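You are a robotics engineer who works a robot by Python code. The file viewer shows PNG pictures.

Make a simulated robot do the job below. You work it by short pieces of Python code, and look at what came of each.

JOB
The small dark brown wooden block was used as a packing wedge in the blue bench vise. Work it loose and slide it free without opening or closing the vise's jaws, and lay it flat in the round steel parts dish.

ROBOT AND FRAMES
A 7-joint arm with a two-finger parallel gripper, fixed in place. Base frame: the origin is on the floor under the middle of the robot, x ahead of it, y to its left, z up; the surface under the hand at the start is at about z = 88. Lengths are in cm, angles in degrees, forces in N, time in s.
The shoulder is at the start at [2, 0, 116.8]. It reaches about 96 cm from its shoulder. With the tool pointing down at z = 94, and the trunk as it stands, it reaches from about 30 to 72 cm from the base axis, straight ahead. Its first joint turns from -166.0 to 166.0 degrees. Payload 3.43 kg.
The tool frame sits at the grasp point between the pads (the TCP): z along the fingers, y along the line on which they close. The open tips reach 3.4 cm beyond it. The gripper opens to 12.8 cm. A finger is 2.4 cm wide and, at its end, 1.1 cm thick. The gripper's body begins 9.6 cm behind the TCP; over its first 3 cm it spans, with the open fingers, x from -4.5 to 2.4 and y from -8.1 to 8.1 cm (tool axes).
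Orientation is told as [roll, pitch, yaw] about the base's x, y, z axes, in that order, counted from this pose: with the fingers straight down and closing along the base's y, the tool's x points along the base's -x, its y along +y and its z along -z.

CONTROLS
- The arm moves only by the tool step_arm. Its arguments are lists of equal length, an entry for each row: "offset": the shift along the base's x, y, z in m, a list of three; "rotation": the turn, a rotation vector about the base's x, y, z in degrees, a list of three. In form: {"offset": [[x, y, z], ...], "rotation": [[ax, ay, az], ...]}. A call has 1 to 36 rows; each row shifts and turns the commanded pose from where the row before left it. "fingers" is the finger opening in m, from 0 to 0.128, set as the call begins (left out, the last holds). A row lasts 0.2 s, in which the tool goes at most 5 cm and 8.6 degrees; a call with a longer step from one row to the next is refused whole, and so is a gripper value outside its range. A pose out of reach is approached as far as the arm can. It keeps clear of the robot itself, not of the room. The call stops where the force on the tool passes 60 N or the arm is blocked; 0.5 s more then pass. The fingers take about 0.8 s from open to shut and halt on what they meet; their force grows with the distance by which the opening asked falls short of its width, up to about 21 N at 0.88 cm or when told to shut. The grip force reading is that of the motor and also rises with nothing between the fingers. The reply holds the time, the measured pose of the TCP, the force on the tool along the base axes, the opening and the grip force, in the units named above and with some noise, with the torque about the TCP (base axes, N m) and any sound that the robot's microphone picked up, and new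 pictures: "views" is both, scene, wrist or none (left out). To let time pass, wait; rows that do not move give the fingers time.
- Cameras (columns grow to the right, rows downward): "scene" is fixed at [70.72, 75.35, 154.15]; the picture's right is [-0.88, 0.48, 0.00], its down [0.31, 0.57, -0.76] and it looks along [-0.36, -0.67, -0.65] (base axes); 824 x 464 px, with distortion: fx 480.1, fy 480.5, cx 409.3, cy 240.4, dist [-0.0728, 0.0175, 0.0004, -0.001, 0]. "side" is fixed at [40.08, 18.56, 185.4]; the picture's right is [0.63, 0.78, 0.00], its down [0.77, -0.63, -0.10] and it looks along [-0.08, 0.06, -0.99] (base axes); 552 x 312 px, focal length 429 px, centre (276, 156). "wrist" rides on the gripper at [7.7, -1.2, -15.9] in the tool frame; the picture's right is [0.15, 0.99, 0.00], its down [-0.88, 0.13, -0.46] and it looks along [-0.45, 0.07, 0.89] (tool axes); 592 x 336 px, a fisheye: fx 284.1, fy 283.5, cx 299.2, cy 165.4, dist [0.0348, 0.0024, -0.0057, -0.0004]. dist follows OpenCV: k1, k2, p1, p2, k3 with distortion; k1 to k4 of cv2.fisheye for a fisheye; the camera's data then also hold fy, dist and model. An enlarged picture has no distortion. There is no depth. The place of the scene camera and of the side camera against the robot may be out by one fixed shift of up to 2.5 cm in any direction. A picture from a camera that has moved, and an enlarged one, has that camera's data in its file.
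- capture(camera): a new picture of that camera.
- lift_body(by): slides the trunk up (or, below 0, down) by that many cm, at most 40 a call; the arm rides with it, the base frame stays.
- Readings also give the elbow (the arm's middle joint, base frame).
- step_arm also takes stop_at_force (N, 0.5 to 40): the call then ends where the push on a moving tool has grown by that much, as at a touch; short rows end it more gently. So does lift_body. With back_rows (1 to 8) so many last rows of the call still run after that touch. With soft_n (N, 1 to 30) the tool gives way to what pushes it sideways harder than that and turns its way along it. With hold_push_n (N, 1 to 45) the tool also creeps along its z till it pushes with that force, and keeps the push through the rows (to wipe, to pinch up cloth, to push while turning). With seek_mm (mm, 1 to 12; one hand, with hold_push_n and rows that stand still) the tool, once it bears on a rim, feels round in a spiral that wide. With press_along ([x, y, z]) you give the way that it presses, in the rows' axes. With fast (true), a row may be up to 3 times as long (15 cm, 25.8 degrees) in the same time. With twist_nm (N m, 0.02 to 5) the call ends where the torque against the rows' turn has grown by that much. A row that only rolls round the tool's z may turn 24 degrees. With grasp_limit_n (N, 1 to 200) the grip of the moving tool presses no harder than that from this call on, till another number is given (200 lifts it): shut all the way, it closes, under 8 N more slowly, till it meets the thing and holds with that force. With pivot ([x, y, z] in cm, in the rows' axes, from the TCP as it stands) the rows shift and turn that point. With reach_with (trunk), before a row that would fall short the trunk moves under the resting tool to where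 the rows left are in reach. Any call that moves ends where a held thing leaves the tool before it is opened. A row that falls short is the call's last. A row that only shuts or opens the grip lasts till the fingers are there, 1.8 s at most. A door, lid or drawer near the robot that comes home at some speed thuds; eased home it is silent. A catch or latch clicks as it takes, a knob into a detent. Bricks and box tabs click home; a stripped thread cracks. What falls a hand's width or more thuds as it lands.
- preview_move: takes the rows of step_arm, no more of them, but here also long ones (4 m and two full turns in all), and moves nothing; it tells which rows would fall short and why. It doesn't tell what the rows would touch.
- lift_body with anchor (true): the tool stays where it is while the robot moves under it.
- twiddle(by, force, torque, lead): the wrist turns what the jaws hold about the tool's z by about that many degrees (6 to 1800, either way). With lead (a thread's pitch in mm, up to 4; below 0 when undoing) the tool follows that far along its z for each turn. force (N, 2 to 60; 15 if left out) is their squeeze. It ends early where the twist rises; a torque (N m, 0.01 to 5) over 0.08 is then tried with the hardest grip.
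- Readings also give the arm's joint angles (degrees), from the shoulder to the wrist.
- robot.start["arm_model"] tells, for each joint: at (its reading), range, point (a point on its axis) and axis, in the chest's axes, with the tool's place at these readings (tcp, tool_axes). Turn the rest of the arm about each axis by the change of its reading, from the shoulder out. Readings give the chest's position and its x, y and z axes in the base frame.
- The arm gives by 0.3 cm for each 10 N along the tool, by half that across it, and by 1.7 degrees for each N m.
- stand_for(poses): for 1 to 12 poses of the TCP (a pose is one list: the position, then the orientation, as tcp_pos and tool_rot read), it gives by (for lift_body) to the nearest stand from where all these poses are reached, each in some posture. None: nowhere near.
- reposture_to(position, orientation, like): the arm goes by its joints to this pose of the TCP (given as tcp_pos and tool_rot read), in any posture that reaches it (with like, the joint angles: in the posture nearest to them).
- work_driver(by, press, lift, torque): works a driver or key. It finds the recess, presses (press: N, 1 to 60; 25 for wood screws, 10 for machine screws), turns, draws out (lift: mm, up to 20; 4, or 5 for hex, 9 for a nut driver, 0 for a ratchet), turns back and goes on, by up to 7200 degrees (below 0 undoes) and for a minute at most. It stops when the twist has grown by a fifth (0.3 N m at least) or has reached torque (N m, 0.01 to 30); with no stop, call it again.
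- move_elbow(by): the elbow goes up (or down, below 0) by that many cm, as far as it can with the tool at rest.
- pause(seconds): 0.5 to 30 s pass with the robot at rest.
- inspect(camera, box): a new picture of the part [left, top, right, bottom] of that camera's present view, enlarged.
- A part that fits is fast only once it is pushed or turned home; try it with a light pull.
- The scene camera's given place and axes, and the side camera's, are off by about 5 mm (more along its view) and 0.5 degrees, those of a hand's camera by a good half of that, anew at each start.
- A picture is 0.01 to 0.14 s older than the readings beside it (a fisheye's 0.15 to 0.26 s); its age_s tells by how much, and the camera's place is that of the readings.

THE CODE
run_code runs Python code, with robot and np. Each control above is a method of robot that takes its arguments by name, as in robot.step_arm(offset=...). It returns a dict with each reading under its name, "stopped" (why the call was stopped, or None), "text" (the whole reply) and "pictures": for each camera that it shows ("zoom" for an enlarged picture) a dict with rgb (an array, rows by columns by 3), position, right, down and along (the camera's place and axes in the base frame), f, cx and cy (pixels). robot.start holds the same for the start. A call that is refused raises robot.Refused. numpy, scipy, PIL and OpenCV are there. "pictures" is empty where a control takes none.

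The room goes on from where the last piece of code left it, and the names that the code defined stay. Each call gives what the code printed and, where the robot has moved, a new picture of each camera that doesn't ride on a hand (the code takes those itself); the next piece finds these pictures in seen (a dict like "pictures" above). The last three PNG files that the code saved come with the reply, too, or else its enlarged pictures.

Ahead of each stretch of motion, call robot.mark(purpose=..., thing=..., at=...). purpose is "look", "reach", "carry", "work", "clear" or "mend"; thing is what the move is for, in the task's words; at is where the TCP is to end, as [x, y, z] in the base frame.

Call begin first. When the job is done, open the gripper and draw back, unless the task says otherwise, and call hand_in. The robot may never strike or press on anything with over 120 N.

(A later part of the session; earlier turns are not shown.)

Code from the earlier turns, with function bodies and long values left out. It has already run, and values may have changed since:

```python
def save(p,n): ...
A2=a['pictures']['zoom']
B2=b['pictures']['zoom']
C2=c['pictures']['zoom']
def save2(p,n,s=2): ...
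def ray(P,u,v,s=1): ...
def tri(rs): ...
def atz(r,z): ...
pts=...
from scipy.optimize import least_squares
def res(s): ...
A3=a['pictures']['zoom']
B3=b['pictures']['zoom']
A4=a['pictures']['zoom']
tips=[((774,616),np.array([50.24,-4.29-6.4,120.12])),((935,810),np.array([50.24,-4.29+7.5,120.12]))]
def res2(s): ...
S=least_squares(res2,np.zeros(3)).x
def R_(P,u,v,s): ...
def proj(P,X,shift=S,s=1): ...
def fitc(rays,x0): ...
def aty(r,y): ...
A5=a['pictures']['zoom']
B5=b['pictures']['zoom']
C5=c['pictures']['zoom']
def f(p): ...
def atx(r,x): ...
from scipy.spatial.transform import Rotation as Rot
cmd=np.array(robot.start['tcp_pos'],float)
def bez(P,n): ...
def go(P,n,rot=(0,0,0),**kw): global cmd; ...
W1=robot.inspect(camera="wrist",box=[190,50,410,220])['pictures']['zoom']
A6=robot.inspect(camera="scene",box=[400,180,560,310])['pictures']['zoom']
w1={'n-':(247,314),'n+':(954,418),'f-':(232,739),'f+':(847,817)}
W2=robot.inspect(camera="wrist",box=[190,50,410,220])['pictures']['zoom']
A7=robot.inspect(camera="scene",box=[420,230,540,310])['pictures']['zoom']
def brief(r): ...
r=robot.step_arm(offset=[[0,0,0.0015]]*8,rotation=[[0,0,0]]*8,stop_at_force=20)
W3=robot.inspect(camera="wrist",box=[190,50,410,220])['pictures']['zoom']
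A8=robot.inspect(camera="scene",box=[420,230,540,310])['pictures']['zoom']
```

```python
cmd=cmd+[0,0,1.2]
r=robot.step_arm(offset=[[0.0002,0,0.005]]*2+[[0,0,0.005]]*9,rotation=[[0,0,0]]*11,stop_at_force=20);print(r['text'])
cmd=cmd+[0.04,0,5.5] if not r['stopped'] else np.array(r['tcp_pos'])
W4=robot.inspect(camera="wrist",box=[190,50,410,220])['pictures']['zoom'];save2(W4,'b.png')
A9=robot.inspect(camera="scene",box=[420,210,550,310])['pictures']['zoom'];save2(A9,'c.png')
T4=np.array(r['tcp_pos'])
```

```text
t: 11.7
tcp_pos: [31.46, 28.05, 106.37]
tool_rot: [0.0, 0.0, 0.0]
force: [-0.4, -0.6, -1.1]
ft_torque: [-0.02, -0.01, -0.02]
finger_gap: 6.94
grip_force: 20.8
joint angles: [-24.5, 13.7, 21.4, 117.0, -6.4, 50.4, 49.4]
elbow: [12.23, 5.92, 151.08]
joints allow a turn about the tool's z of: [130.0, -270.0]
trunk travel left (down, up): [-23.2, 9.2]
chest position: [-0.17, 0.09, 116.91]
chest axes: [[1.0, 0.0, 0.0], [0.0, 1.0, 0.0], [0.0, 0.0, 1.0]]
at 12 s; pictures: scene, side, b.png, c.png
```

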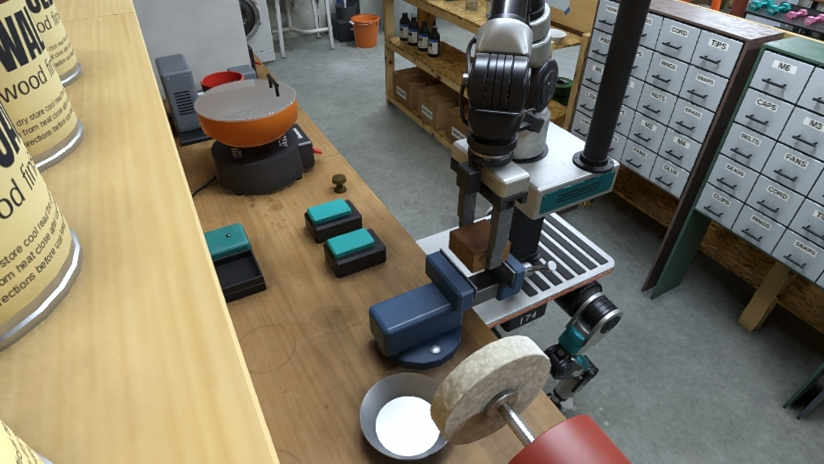

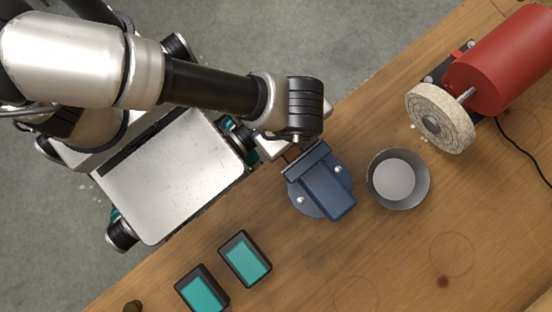

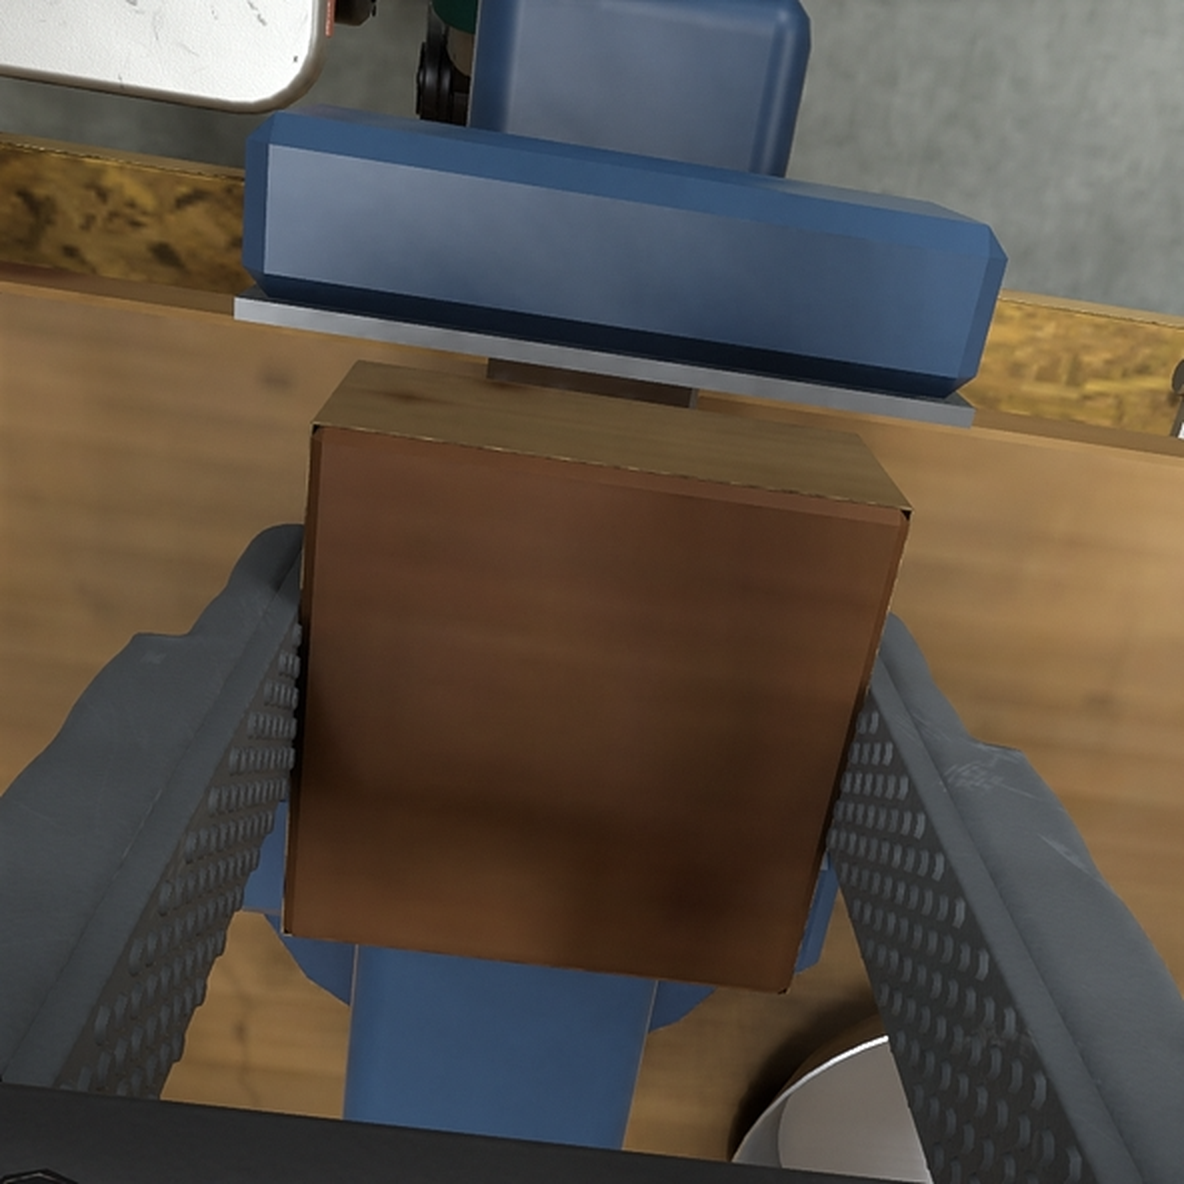

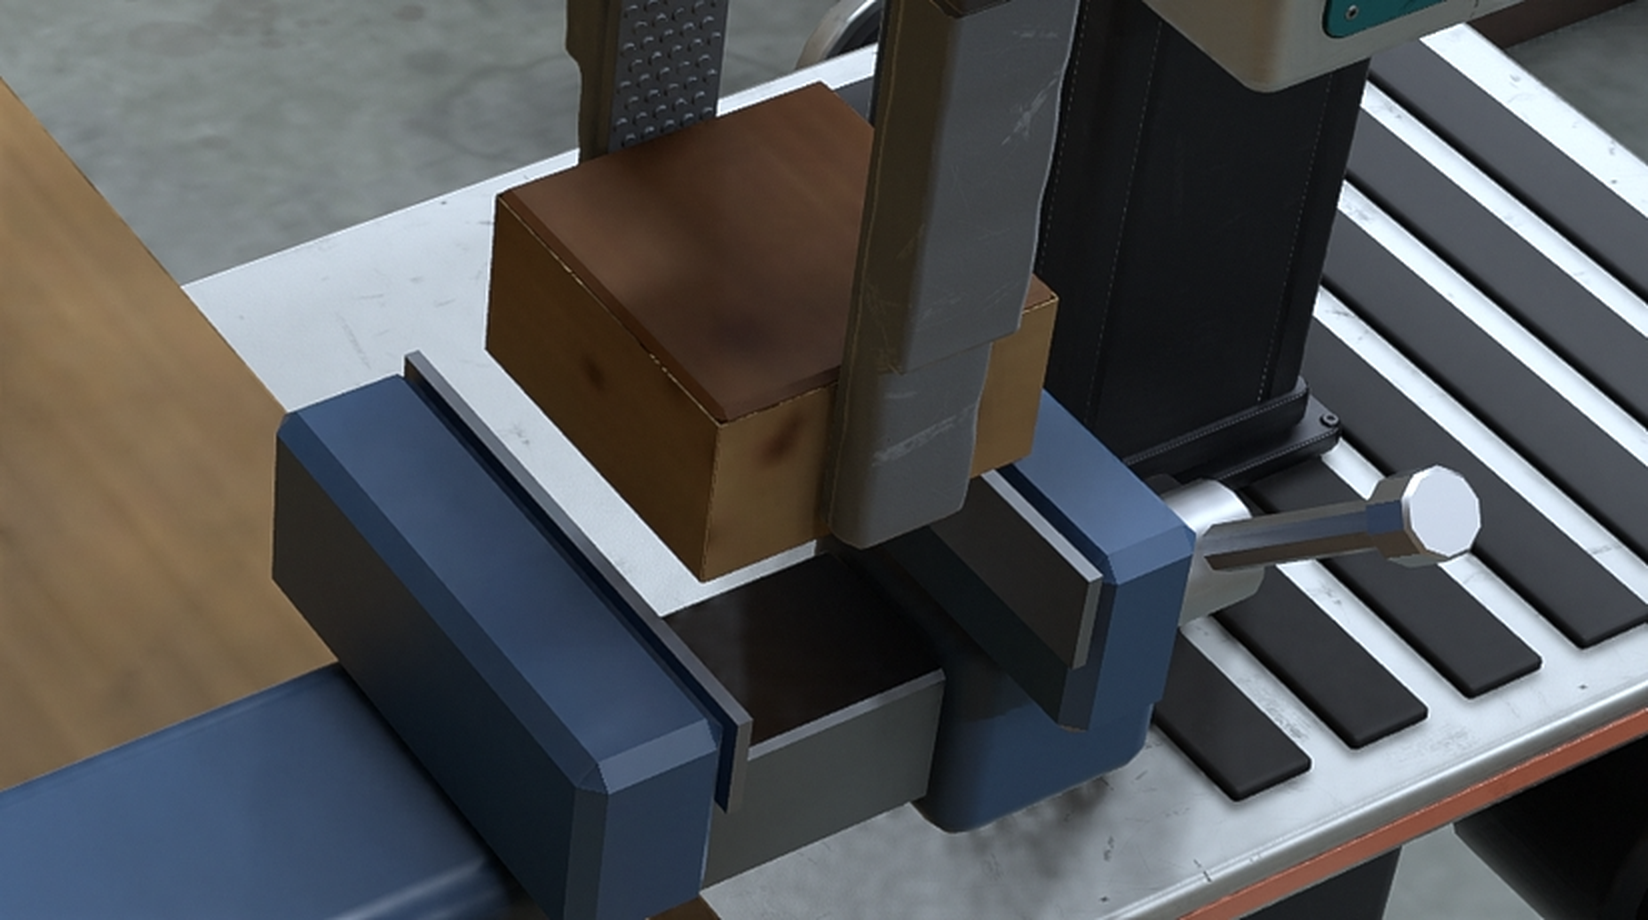

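```python
camof=lambda P: 'sc' if abs(P['position'][0]-70.72)<.01 else ('si' if abs(P['position'][2]-185.4)<.01 else 'wr')
def cray(p,P,uv,s):
    o,d=ray(P,uv[0],uv[1],s);k=camof(P)
    i={'sc':3,'si':9,'wr':15}[k]
    o=o+p[i:i+3]+(p[0:3] if k!='wr' else 0)
    return o,Rot.from_rotvec(np.radians(p[i+3:i+6])).apply(d)
w2={'n-':(86,433),'n+':(1127,582)}
w4={'n-':(234,319),'n+':(971,427)}
free=[]
for k,(a_,b_,c_) in pts.items():
    if k[0]=='b': continue
    o=[(A2,a_,2),(B2,b_,3),(C2,c_,2),(W1,w1[k],2)]
    if k in w2:o+=[(W2,w2[k],2),(W4,w4[k],2)]
    free.append(o)
free+=[[(B5,(838,640),3),(C5,(1065,645),2)],[(B5,(725,644),3),(C5,(564,493),2)],[(B5,(815,738),3),(C5,(501,598),2)],[(B3,(222,391),3),(A5,(253,181),2)]]
known=[(A4,tips[0][0],2,tips[0][1]),(A4,tips[1][0],2,tips[1][1]),(A6,(696,354),2,[31.35,23.05,103.85]),(A6,(978,632),2,[31.35,34.15,103.85]),
 (W1,(229,518),2,[30.15,23.0,103.85]),(W1,(226,668),2,[32.55,23.0,103.85]),(W1,(934,617),2,[30.15,33.1,103.85]),(W1,(895,757),2,[32.55,33.1,103.85])]
# block corners: (sx,sy,top?) 
blk=[(W4,(313,425),2,T4,(-1,-1,1)),(W4,(912,509),2,T4,(-1,1,1)),(W4,(282,934),2,T4,(1,-1,1)),(W4,(789,993),2,T4,(1,1,1)),(W4,(358,360),2,T4,(-1,-1,0)),(W4,(857,431),2,T4,(-1,1,0)),
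(A9,(497,196),2,T4,(1,-1,1)),(A9,(720,425),2,T4,(1,1,1)),(A9,(1058,297),2,T4,(-1,1,1)),(A9,(486,347),2,T4,(1,-1,0)),(A9,(702,583),2,T4,(1,1,0)),(A9,(1031,453),2,T4,(-1,1,0))]
circ=[(A3,p,2,0) for p in [(806,343),(538,595),(806,847),(1068,645),(995,415)]]+[(B3,p,3,0) for p in [(771,279),(563,480),(979,490),(775,694)]]+[(C2,p,2,0) for p in [(435,940),(495,1003),(335,1127)]]+[(W1,(775,1125),2,0)]
circ+=[(A3,p,2,1) for p in [(815,144),(408,510),(810,881),(1130,730),(1075,240)]]+[(B3,p,3,1) for p in [(805,170),(501,470),(1120,480),(815,791)]]+[(C2,p,2,1) for p in [(510,908),(609,1000),(285,1095)]]+[(W1,p,2,1) for p in [(1000,1003),(860,1030),(724,1160)]]
def ba(p):
    out=list(p[0:3]/2.0)+list(p[3:6]/.5)+list(p[6:9]/.4)+list(p[9:12]/.5)+list(p[12:15]/.4)+list(p[15:18]/.3)+list(p[18:21]/.25)
    for ob in free:
        rs=[cray(p,*o) for o in ob];x,_=tri(rs)
        for o,d in rs: out+=list(np.cross(x-o,d)/.06)
    for P,uv,s,X in known:
        o,d=cray(p,P,uv,s);out+=list(np.cross(np.array(X)-o,d)/.1)
    for P,uv,s,T,(sx,sy,t) in blk:
        X=T+p[21:24]+[sx*p[24]/2,sy*p[25]/2,t*p[26]]
        o,d=cray(p,P,uv,s);out+=list(np.cross(X-o,d)/.05)
    for P,uv,s,k in circ:
        out.append((np.linalg.norm(atz(cray(p,P,uv,s),p[29+2*k])[:2]-p[27:29])-p[30+2*k])/.08)
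    return np.array(out)
p0=np.r_[S,np.zeros(18),0,0,-4.3,7.1,7.1,3.7,52.35,42.45,87.7,4.9,91,7.06]
sol=least_squares(ba,p0);pp=sol.x
sd=np.sqrt(np.diag(np.linalg.inv(sol.jac.T@sol.jac)))
print(sol.cost,len(sol.fun));print(pp[:21]);print('block',pp[21:27],sd[21:27]);print('dish',pp[27:],sd[27:])
for ob in free: print(*tri([cray(pp,*o) for o in ob]))
```

```text
18.38545104593218 193
[-1.13 -0.48  0.81 -0.04 -0.14 -0.1  -0.35  0.22  0.03 -0.03  0.11  0.15
  0.14  0.07 -0.04 -0.01  0.21 -0.47  0.32  0.09 -0.21]
block [ 0.05  0.04 -3.92  7.02  6.98  3.6 ] [0.05 0.05 0.08 0.04 0.04 0.05]
dish [52.27 42.32 88.17  4.83 91.51  6.96] [0.07 0.07 0.14 0.03 0.11 0.03]
[ 27.95  22.55 100.92] [0.03, 0.02, 0.04, 0.04, 0.11, 0.07]
[ 27.97  33.52 100.87] [0.03, 0.03, 0.05, 0.03, 0.11, 0.13]
[ 35.17  22.54 100.93] [0.03, 0.01, 0.02, 0.03]
[ 35.18  33.51 100.94] [0.03, 0.02, 0.0, 0.05]
[ 46.42  49.83 105.99] [0.02, 0.02]
[45.69 53.76 88.04] [0.01, 0.01]
[50.15 54.   88.04] [0.0, 0.0]
[42.46 33.54 90.12] [0.01, 0.01]
at 12 s; pictures: none, as the robot has not moved
```

```python
robot.mark(purpose="carry",thing="small dark brown wooden block",at=[52.22,42.28,92.4])
r=go([[32.5,28.5,111],[52.25,42.25,113],[52.25,42.25,104],[52.25,42.25,96.5]],17)
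T5=np.array(r['tcp_pos'])
W5=robot.inspect(camera="wrist",box=[175,15,425,235])['pictures']['zoom'];save2(W5,'b.png')
A10=robot.inspect(camera="scene",box=[340,345,480,464])['pictures']['zoom'];save2(A10,'c.png')
save2(robot.capture(camera="wrist")['pictures']['wrist'],'a.png')
```

```text
t: 15.4
tcp_pos: [52.13, 42.26, 96.59]
tool_rot: [0.0, 0.0, 0.0]
force: [-0.1, -0.5, -1.3]
ft_torque: [-0.01, -0.01, -0.04]
finger_gap: 6.94
grip_force: 21.5
joint angles: [-33.0, 58.4, 15.4, 57.3, -14.3, 66.0, 47.1]
elbow: [28.44, 18.15, 132.72]
joints allow a turn about the tool's z of: [140.0, -240.0]
trunk travel left (down, up): [-23.2, 9.2]
chest position: [-0.16, 0.09, 116.91]
chest axes: [[1.0, 0.0, -0.0001], [0.0, 1.0, -0.0001], [0.0001, 0.0001, 1.0]]
at 15 s; pictures: scene, side, b.png, c.png, a.png
```

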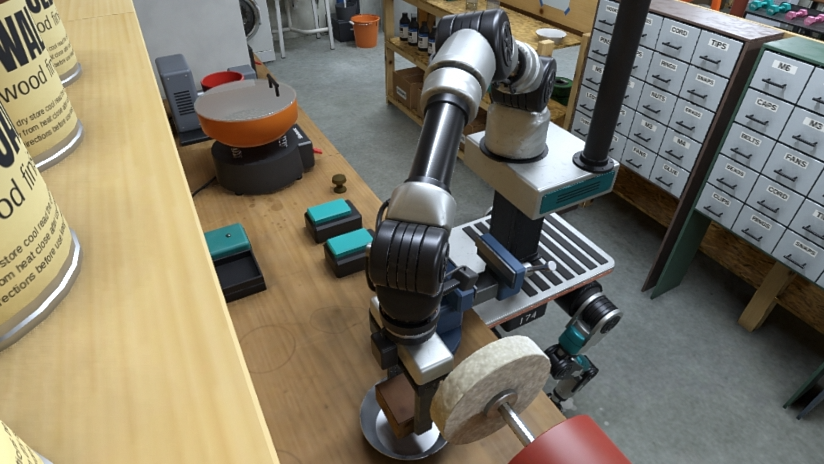

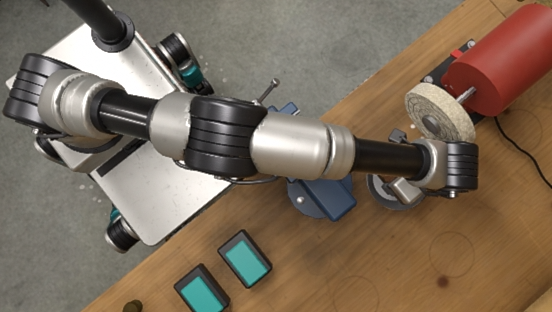

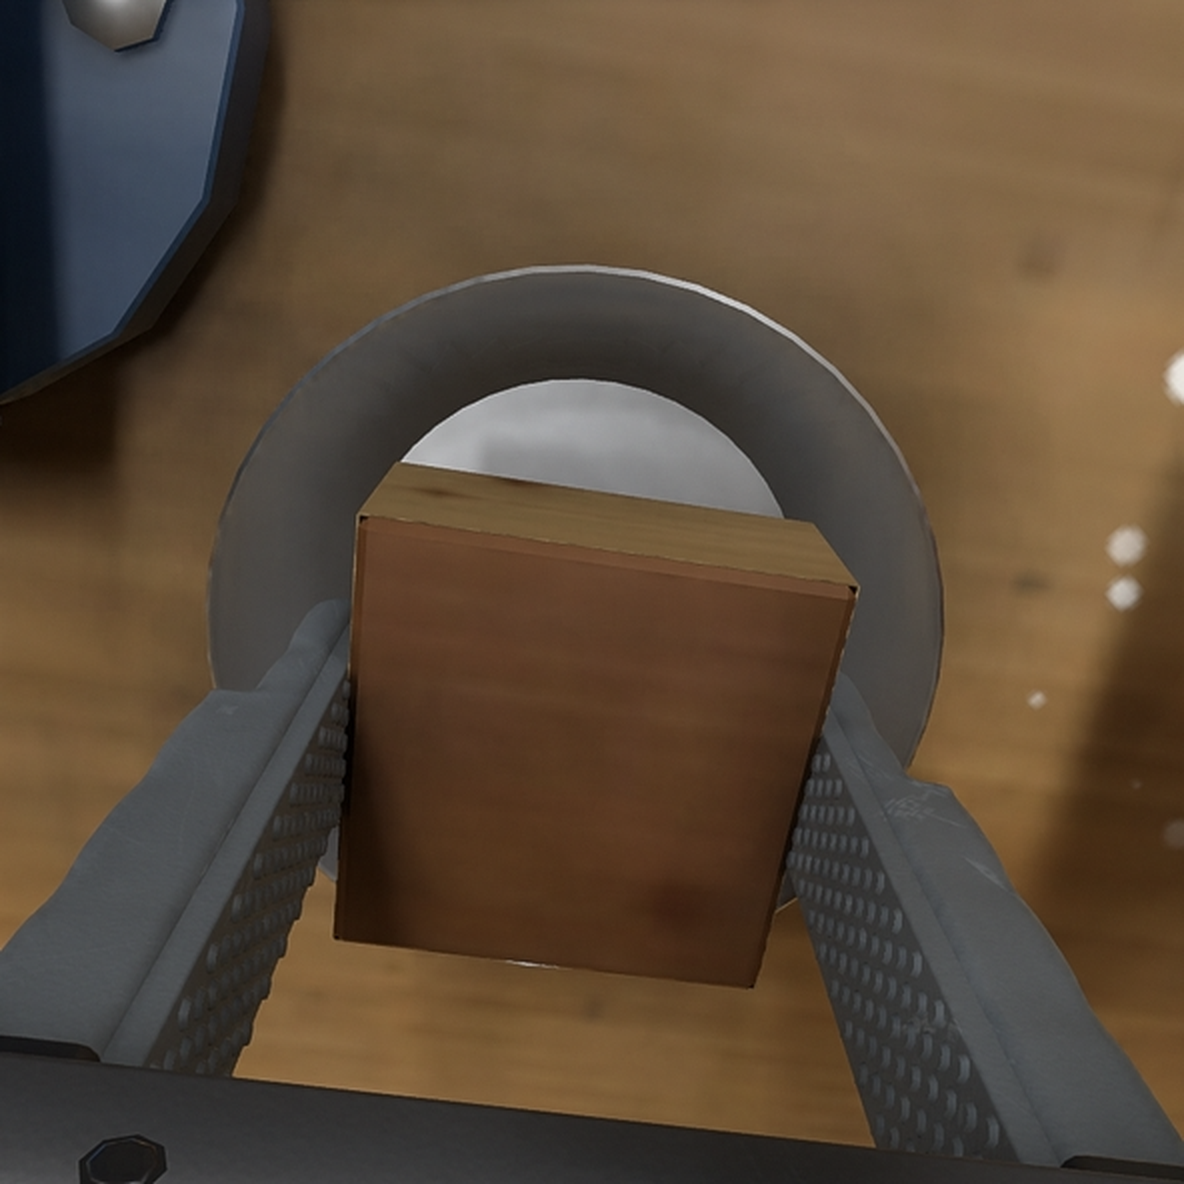

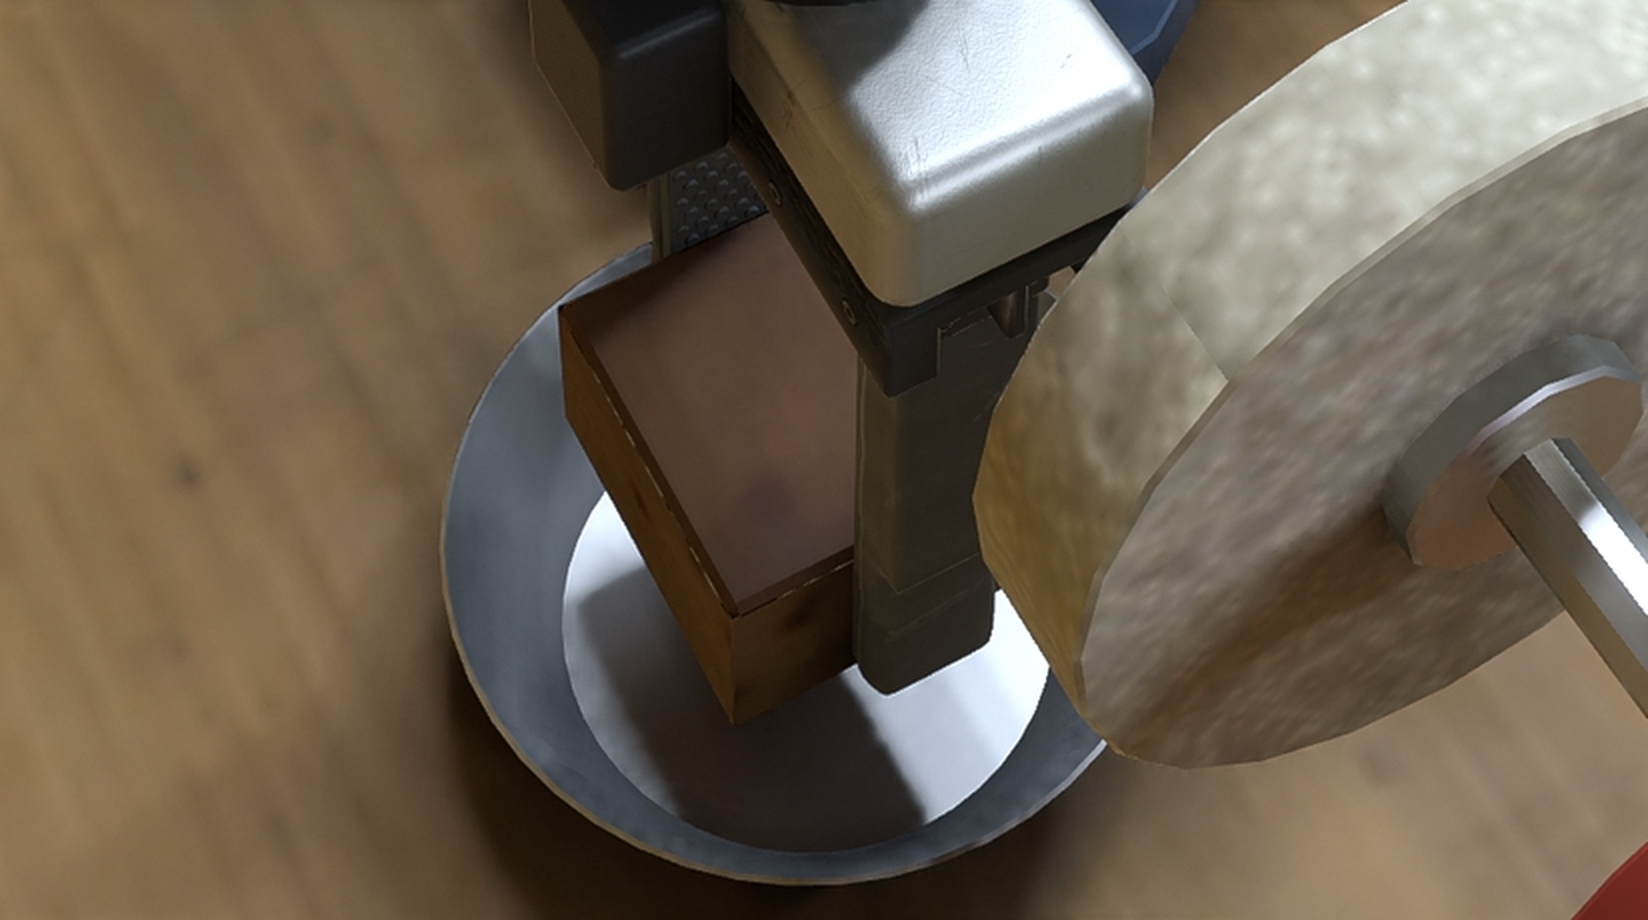

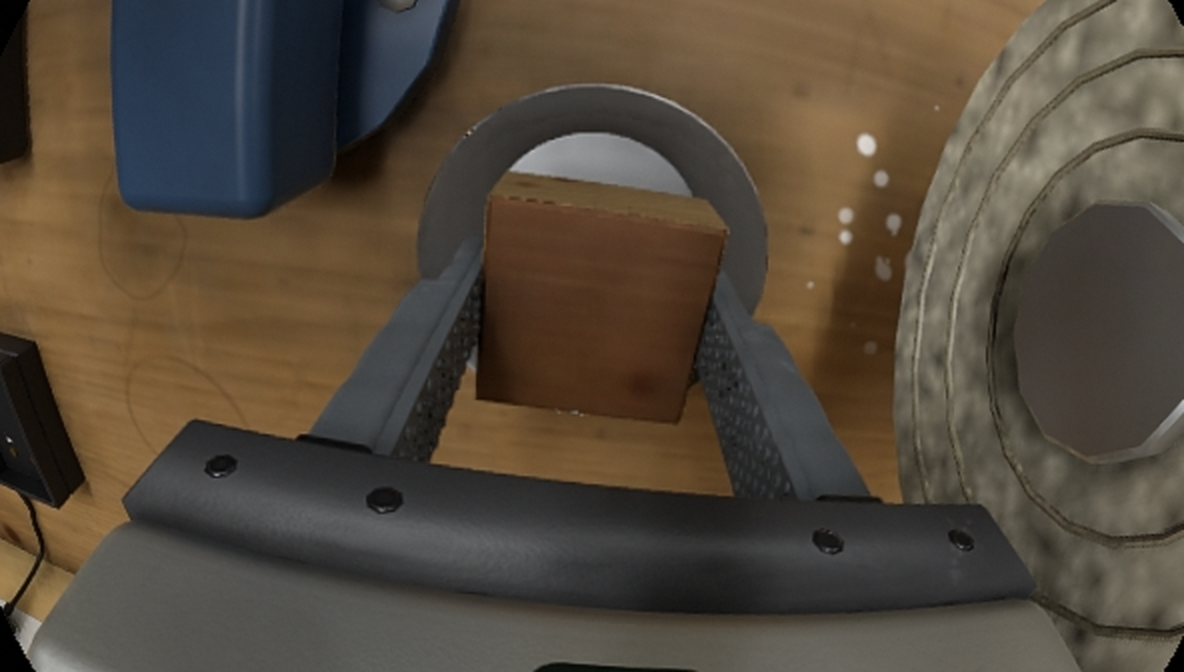

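```python
circ+=[(W5,p,2,1) for p in [(580,264),(207,610),(944,610),(305,375),(850,385),(535,967),(780,913),(908,768)]]+[(W5,p,2,0) for p in [(580,379),(402,460),(785,517)]]
blk+=[(A10,(559,311),2,T5,(1,-1,1)),(A10,(736,618),2,T5,(1,1,1)),(A10,(734,727),2,T5,(1,1,0)),(A10,(565,415),2,T5,(1,-1,0))]
free[6].append((W5,(1123,593),2))
sol=least_squares(ba,pp);pp=sol.x
print(sol.cost,len(sol.fun));print('block',pp[21:27]);print('dish',pp[27:]);print('shift',pp[27:29]-T5[:2]-pp[21:23])
```

```text
31.314230042246376 219
block [ 0.04  0.05 -3.9   6.99  6.97  3.61]
dish [52.2  42.33 88.11  4.84 91.44  6.96]
shift [0.03 0.02]
at 15 s; pictures: none, as the robot has not moved
```

```python
dz=[.5]*6+[.3]*2+[.15]*2+[.1]*8
r=robot.step_arm(offset=[[0,0,-d/100] for d in dz],rotation=[[0,0,0]]*len(dz),stop_at_force=3.0);print(r['text'])
T6=np.array(r['tcp_pos'])
W6=robot.inspect(camera="wrist",box=[175,15,425,235])['pictures']['zoom'];save2(W6,'b.png')
A11=robot.inspect(camera="scene",box=[340,345,480,464])['pictures']['zoom'];save2(A11,'c.png')
```

```text
t: 18.0
tcp_pos: [52.19, 42.41, 93.04]
tool_rot: [0.0, 0.0, 0.0]
force: [-0.4, -0.7, -0.1]
ft_torque: [0.0, -0.01, -0.02]
finger_gap: 6.94
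grip_force: 20.7
joint angles: [-32.3, 61.4, 16.5, 57.7, -16.3, 62.9, 48.0]
elbow: [29.77, 18.86, 131.21]
joints allow a turn about the tool's z of: [150.0, -240.0]
trunk travel left (down, up): [-23.2, 9.3]
chest position: [-0.17, 0.09, 116.87]
chest axes: [[1.0, 0.0, 0.0], [0.0, 1.0, 0.0], [0.0, 0.0, 1.0]]
stopped in row 11: the force on the tool changed by as much as was asked; the commanded pose now lies on the row's line, as far along as the tool got
at 18 s; pictures: scene, side, b.png, c.png
```

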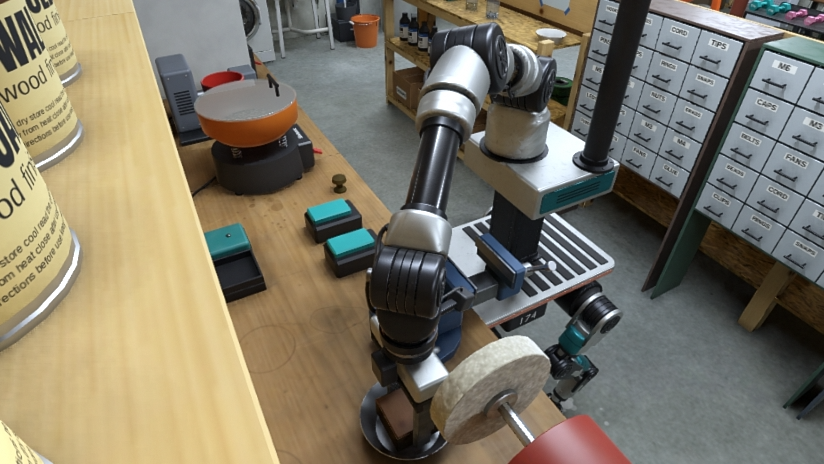

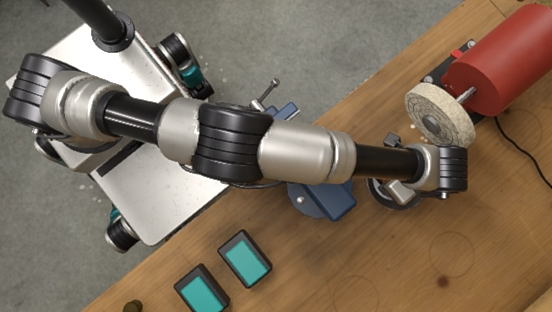

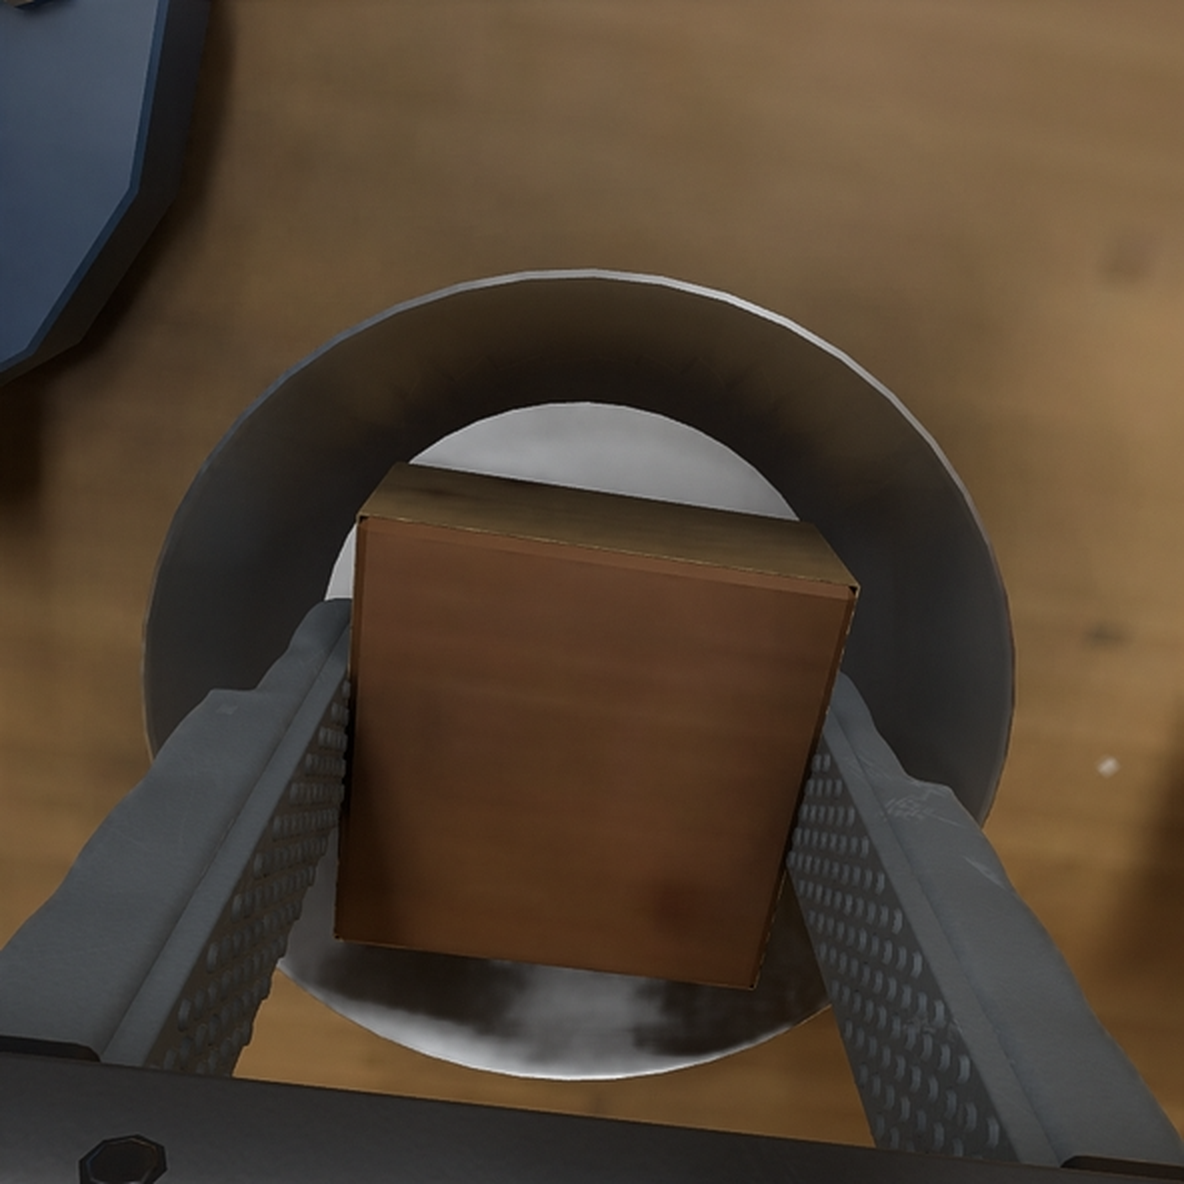

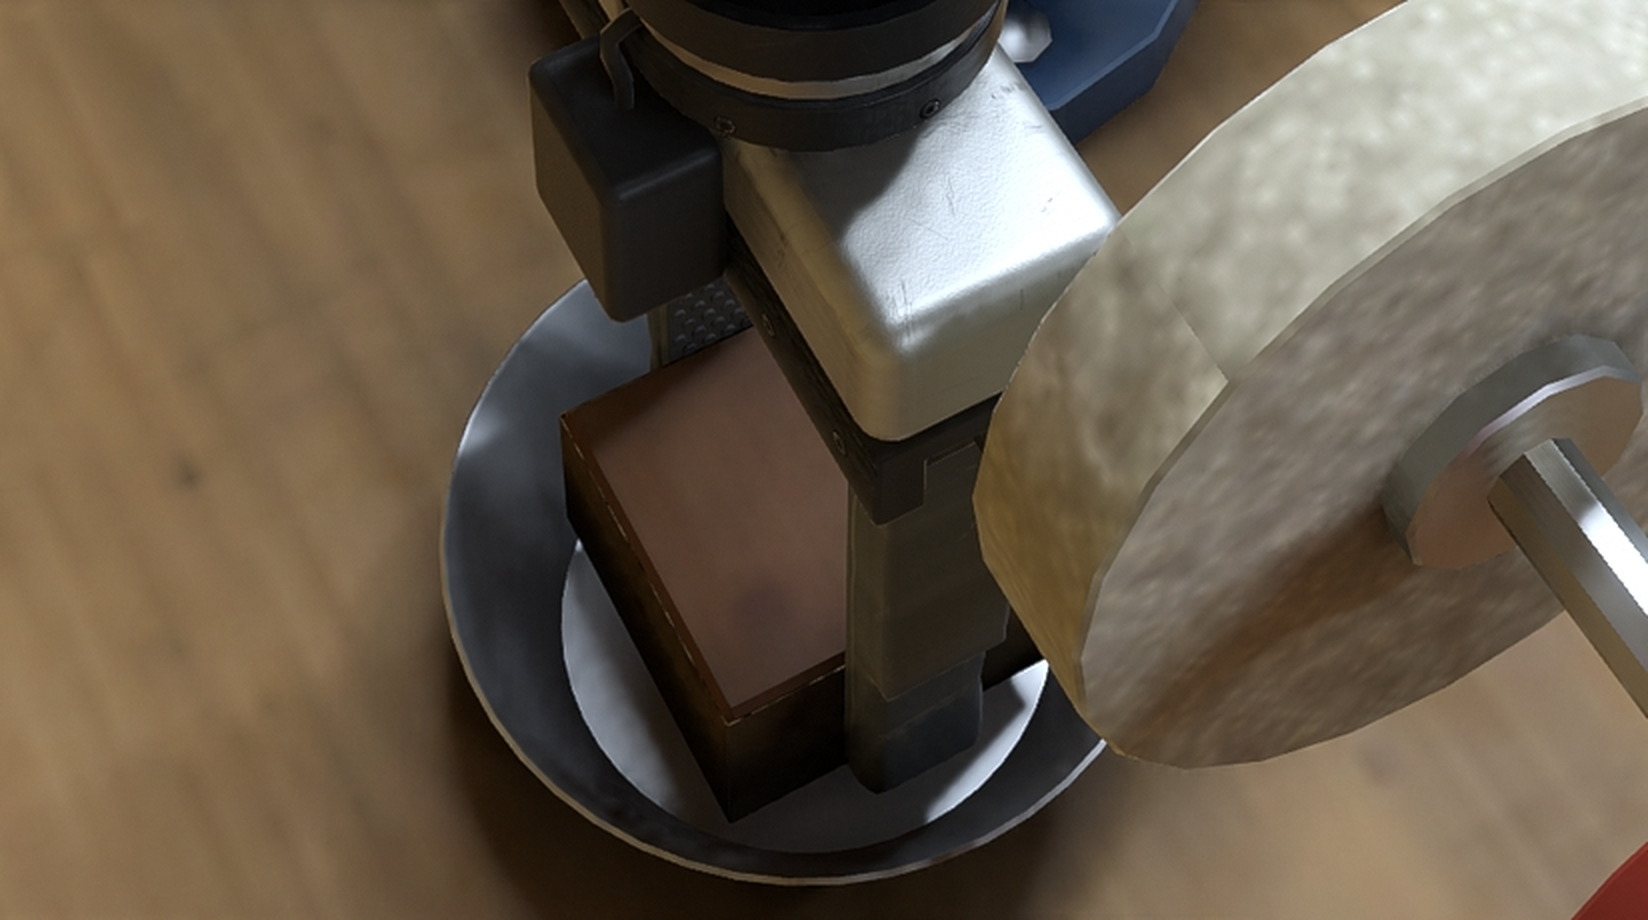

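```python
off=[[-0.0001,-0.0006,-0.0007]]*2+[[0,0,-0.001]]*8
r=robot.step_arm(offset=off,rotation=[[0,0,0]]*len(off),stop_at_force=5.0);print(r['text'])
T7=np.array(r['tcp_pos'])
W7=robot.inspect(camera="wrist",box=[175,15,425,235])['pictures']['zoom'];save2(W7,'b.png')
A12=robot.inspect(camera="scene",box=[340,345,480,464])['pictures']['zoom'];save2(A12,'c.png')
```

```text
t: 19.7
tcp_pos: [52.17, 42.38, 93.03]
tool_rot: [0.0, 0.0, 0.0]
force: [-0.1, 0.1, 1.3]
ft_torque: [0.02, -0.03, 0.02]
finger_gap: 6.94
grip_force: 20.8
joint angles: [-32.3, 61.3, 16.5, 57.8, -16.3, 62.8, 47.9]
elbow: [29.77, 18.86, 131.21]
joints allow a turn about the tool's z of: [150.0, -240.0]
trunk travel left (down, up): [-23.2, 9.3]
chest position: [-0.17, 0.09, 116.87]
chest axes: [[1.0, 0.0, 0.0], [0.0, 1.0, 0.0], [0.0, 0.0, 1.0]]
stopped in row 6: the force on the tool changed by as much as was asked; the commanded pose now lies on the row's line, as far along as the tool got
at 20 s; pictures: scene, side, b.png, c.png
```

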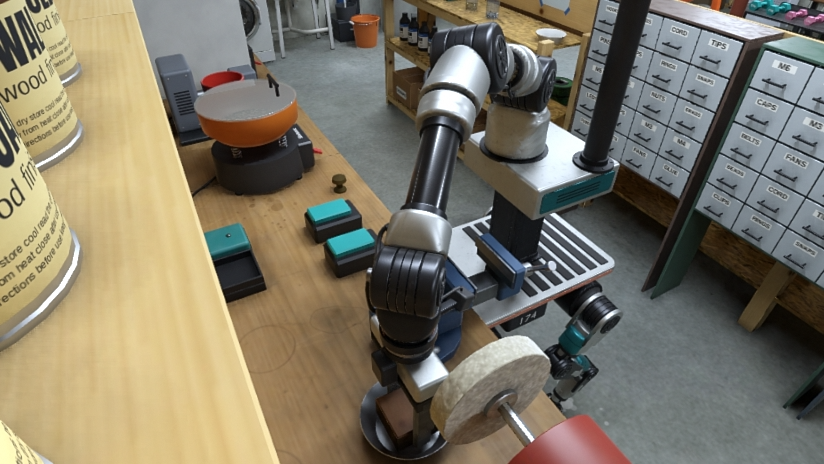

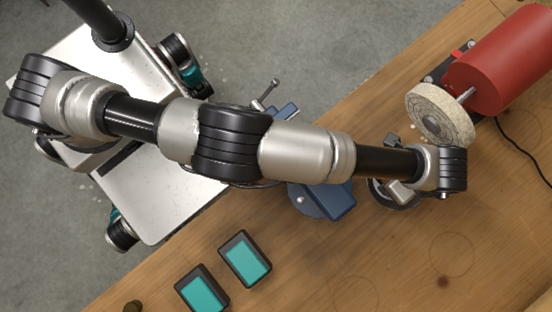

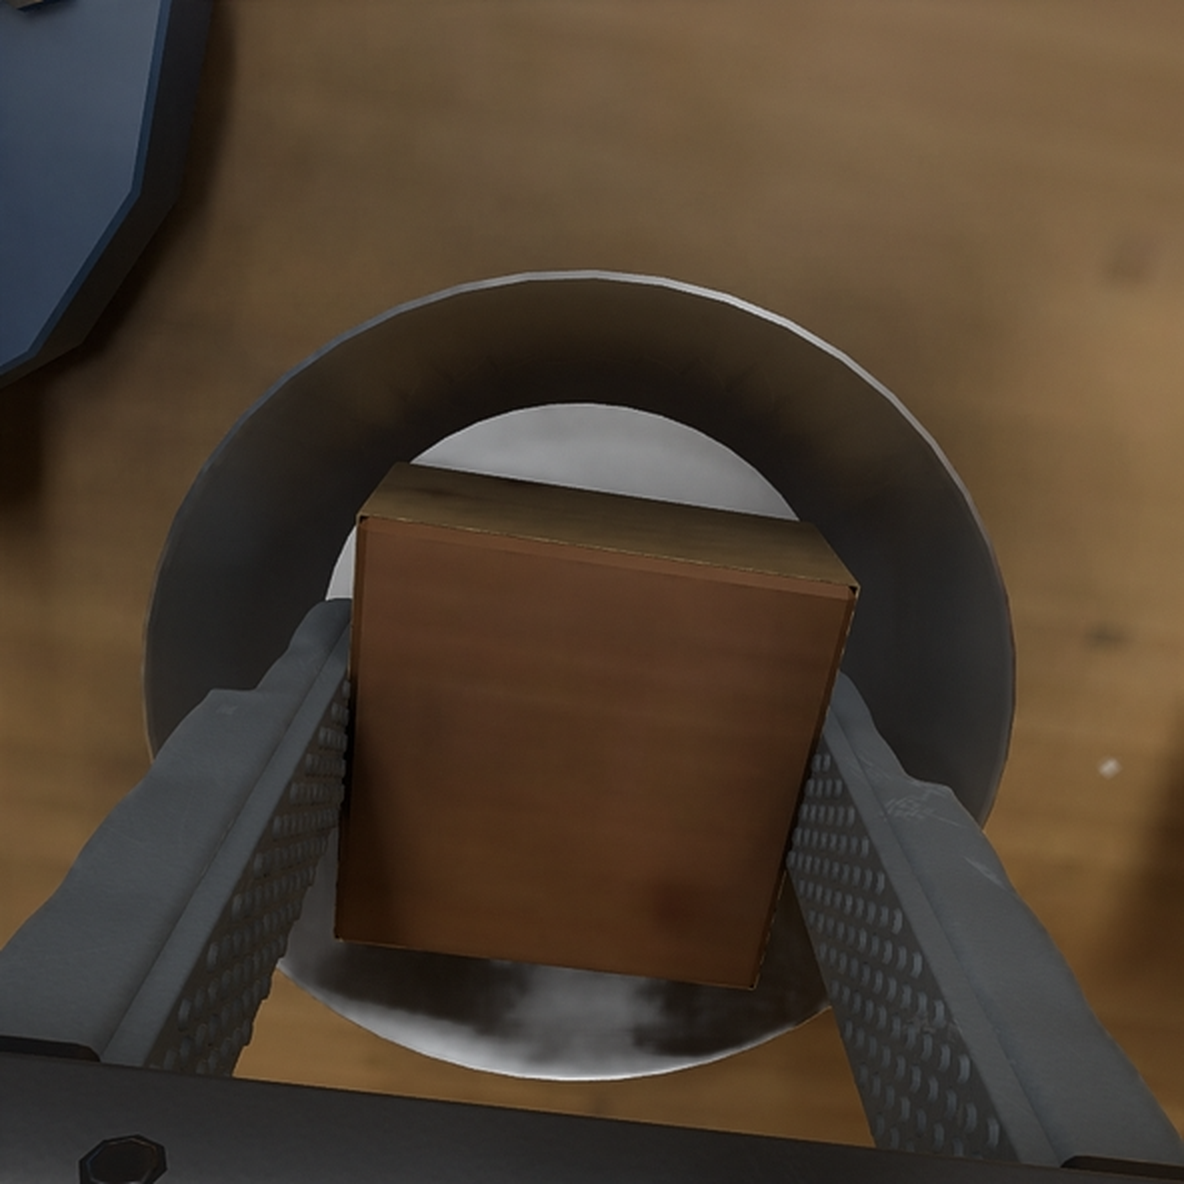

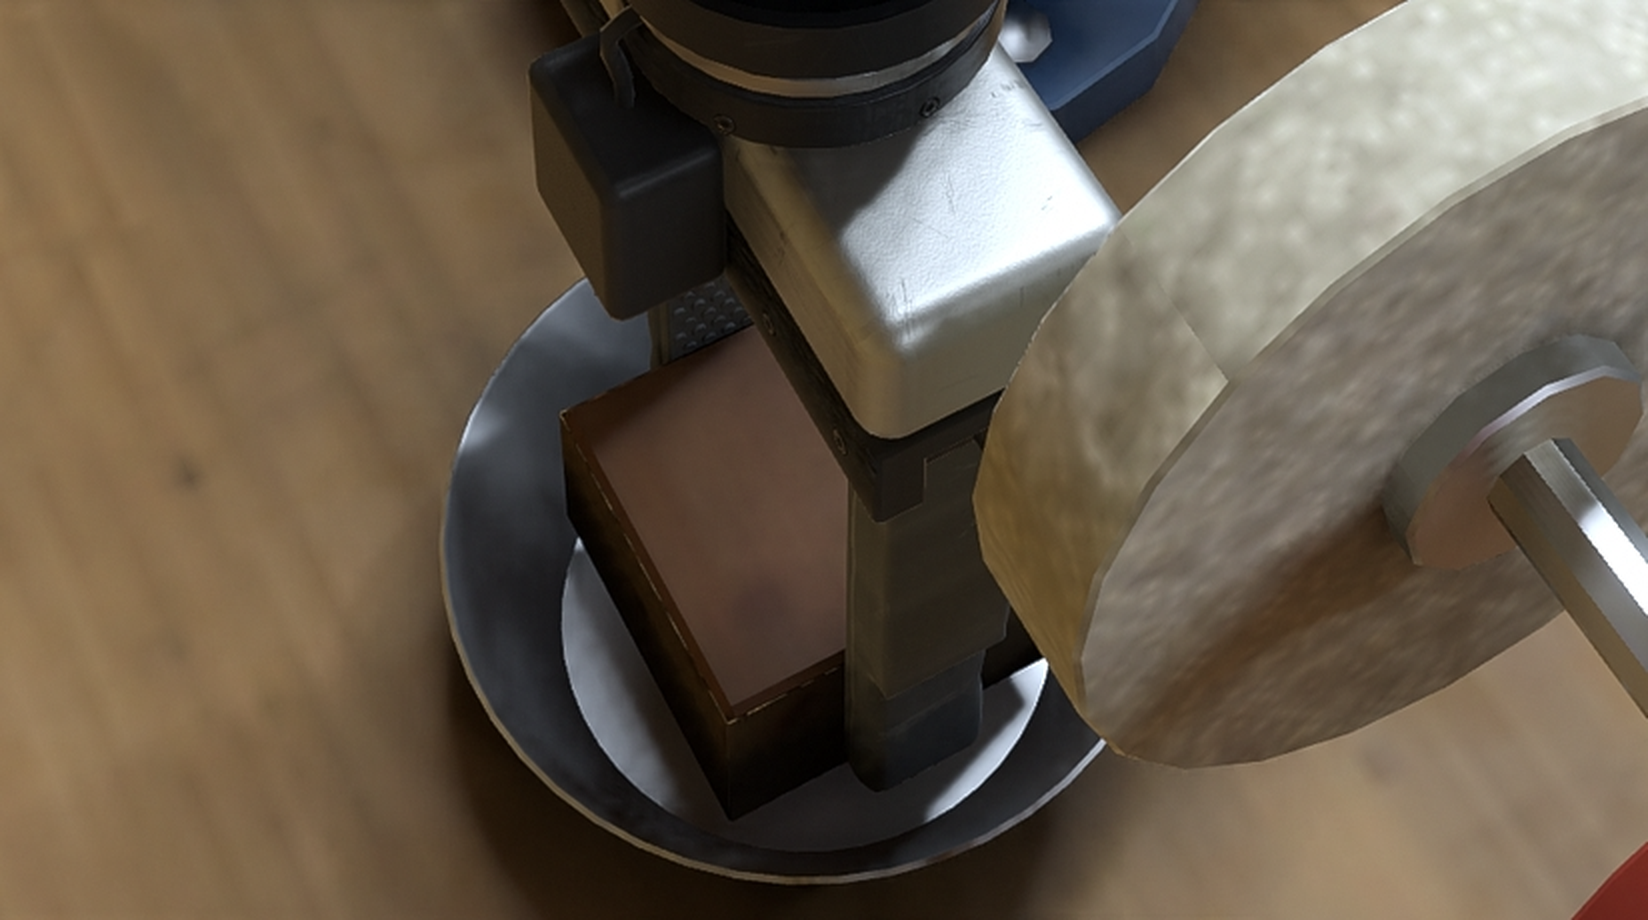

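```python
robot.mark(purpose="clear",thing="small dark brown wooden block",at=[52.2,33,113])
r=robot.step_arm(offset=[[0,0,0]],rotation=[[0,0,0]],fingers=0.080);brief(r)
cmd=np.array(r['tcp_pos'],float)
if r['finger_gap']>7.6:
    r=go([[52.17,42.35,101],[52.17,42.35,106],[52.17,42.35,111],[52.2,33,113]],13)
W8=robot.inspect(camera="wrist",box=[300,60,440,200])['pictures']['zoom'];save2(W8,'b.png')
A13=robot.inspect(camera="scene",box=[340,345,480,464])['pictures']['zoom'];save2(A13,'c.png')
A14=robot.inspect(camera="scene",box=[420,230,540,310])['pictures']['zoom'];save2(A14,'a.png')
```

```text
{'stopped': None, 't': 20.5, 'tcp_pos': [52.2, 42.23, 93.03], 'tool_rot': [0.0, 0.0, 0.0], 'force': [0.6, 0.7, 0.0], 'ft_torque': [0.05, 0.01, -0.01], 'finger_gap': 8.04, 'grip_force': 0.1}
t: 23.5
tcp_pos: [52.12, 33.02, 112.92]
tool_rot: [0.1, 0.0, 0.0]
force: [0.9, -0.4, 0.6]
ft_torque: [0.02, 0.01, 0.02]
finger_gap: 8.04
grip_force: 0.0
joint angles: [-23.5, 39.2, 17.6, 65.3, -11.3, 77.0, 39.8]
elbow: [24.94, 11.25, 142.6]
joints allow a turn about the tool's z of: [150.0, -230.0]
trunk travel left (down, up): [-23.2, 9.3]
chest position: [-0.17, 0.09, 116.88]
chest axes: [[1.0, 0.0, 0.0], [0.0, 1.0, 0.0], [0.0, 0.0, 1.0]]
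at 24 s; pictures: scene, side, b.png, c.png, a.png
```

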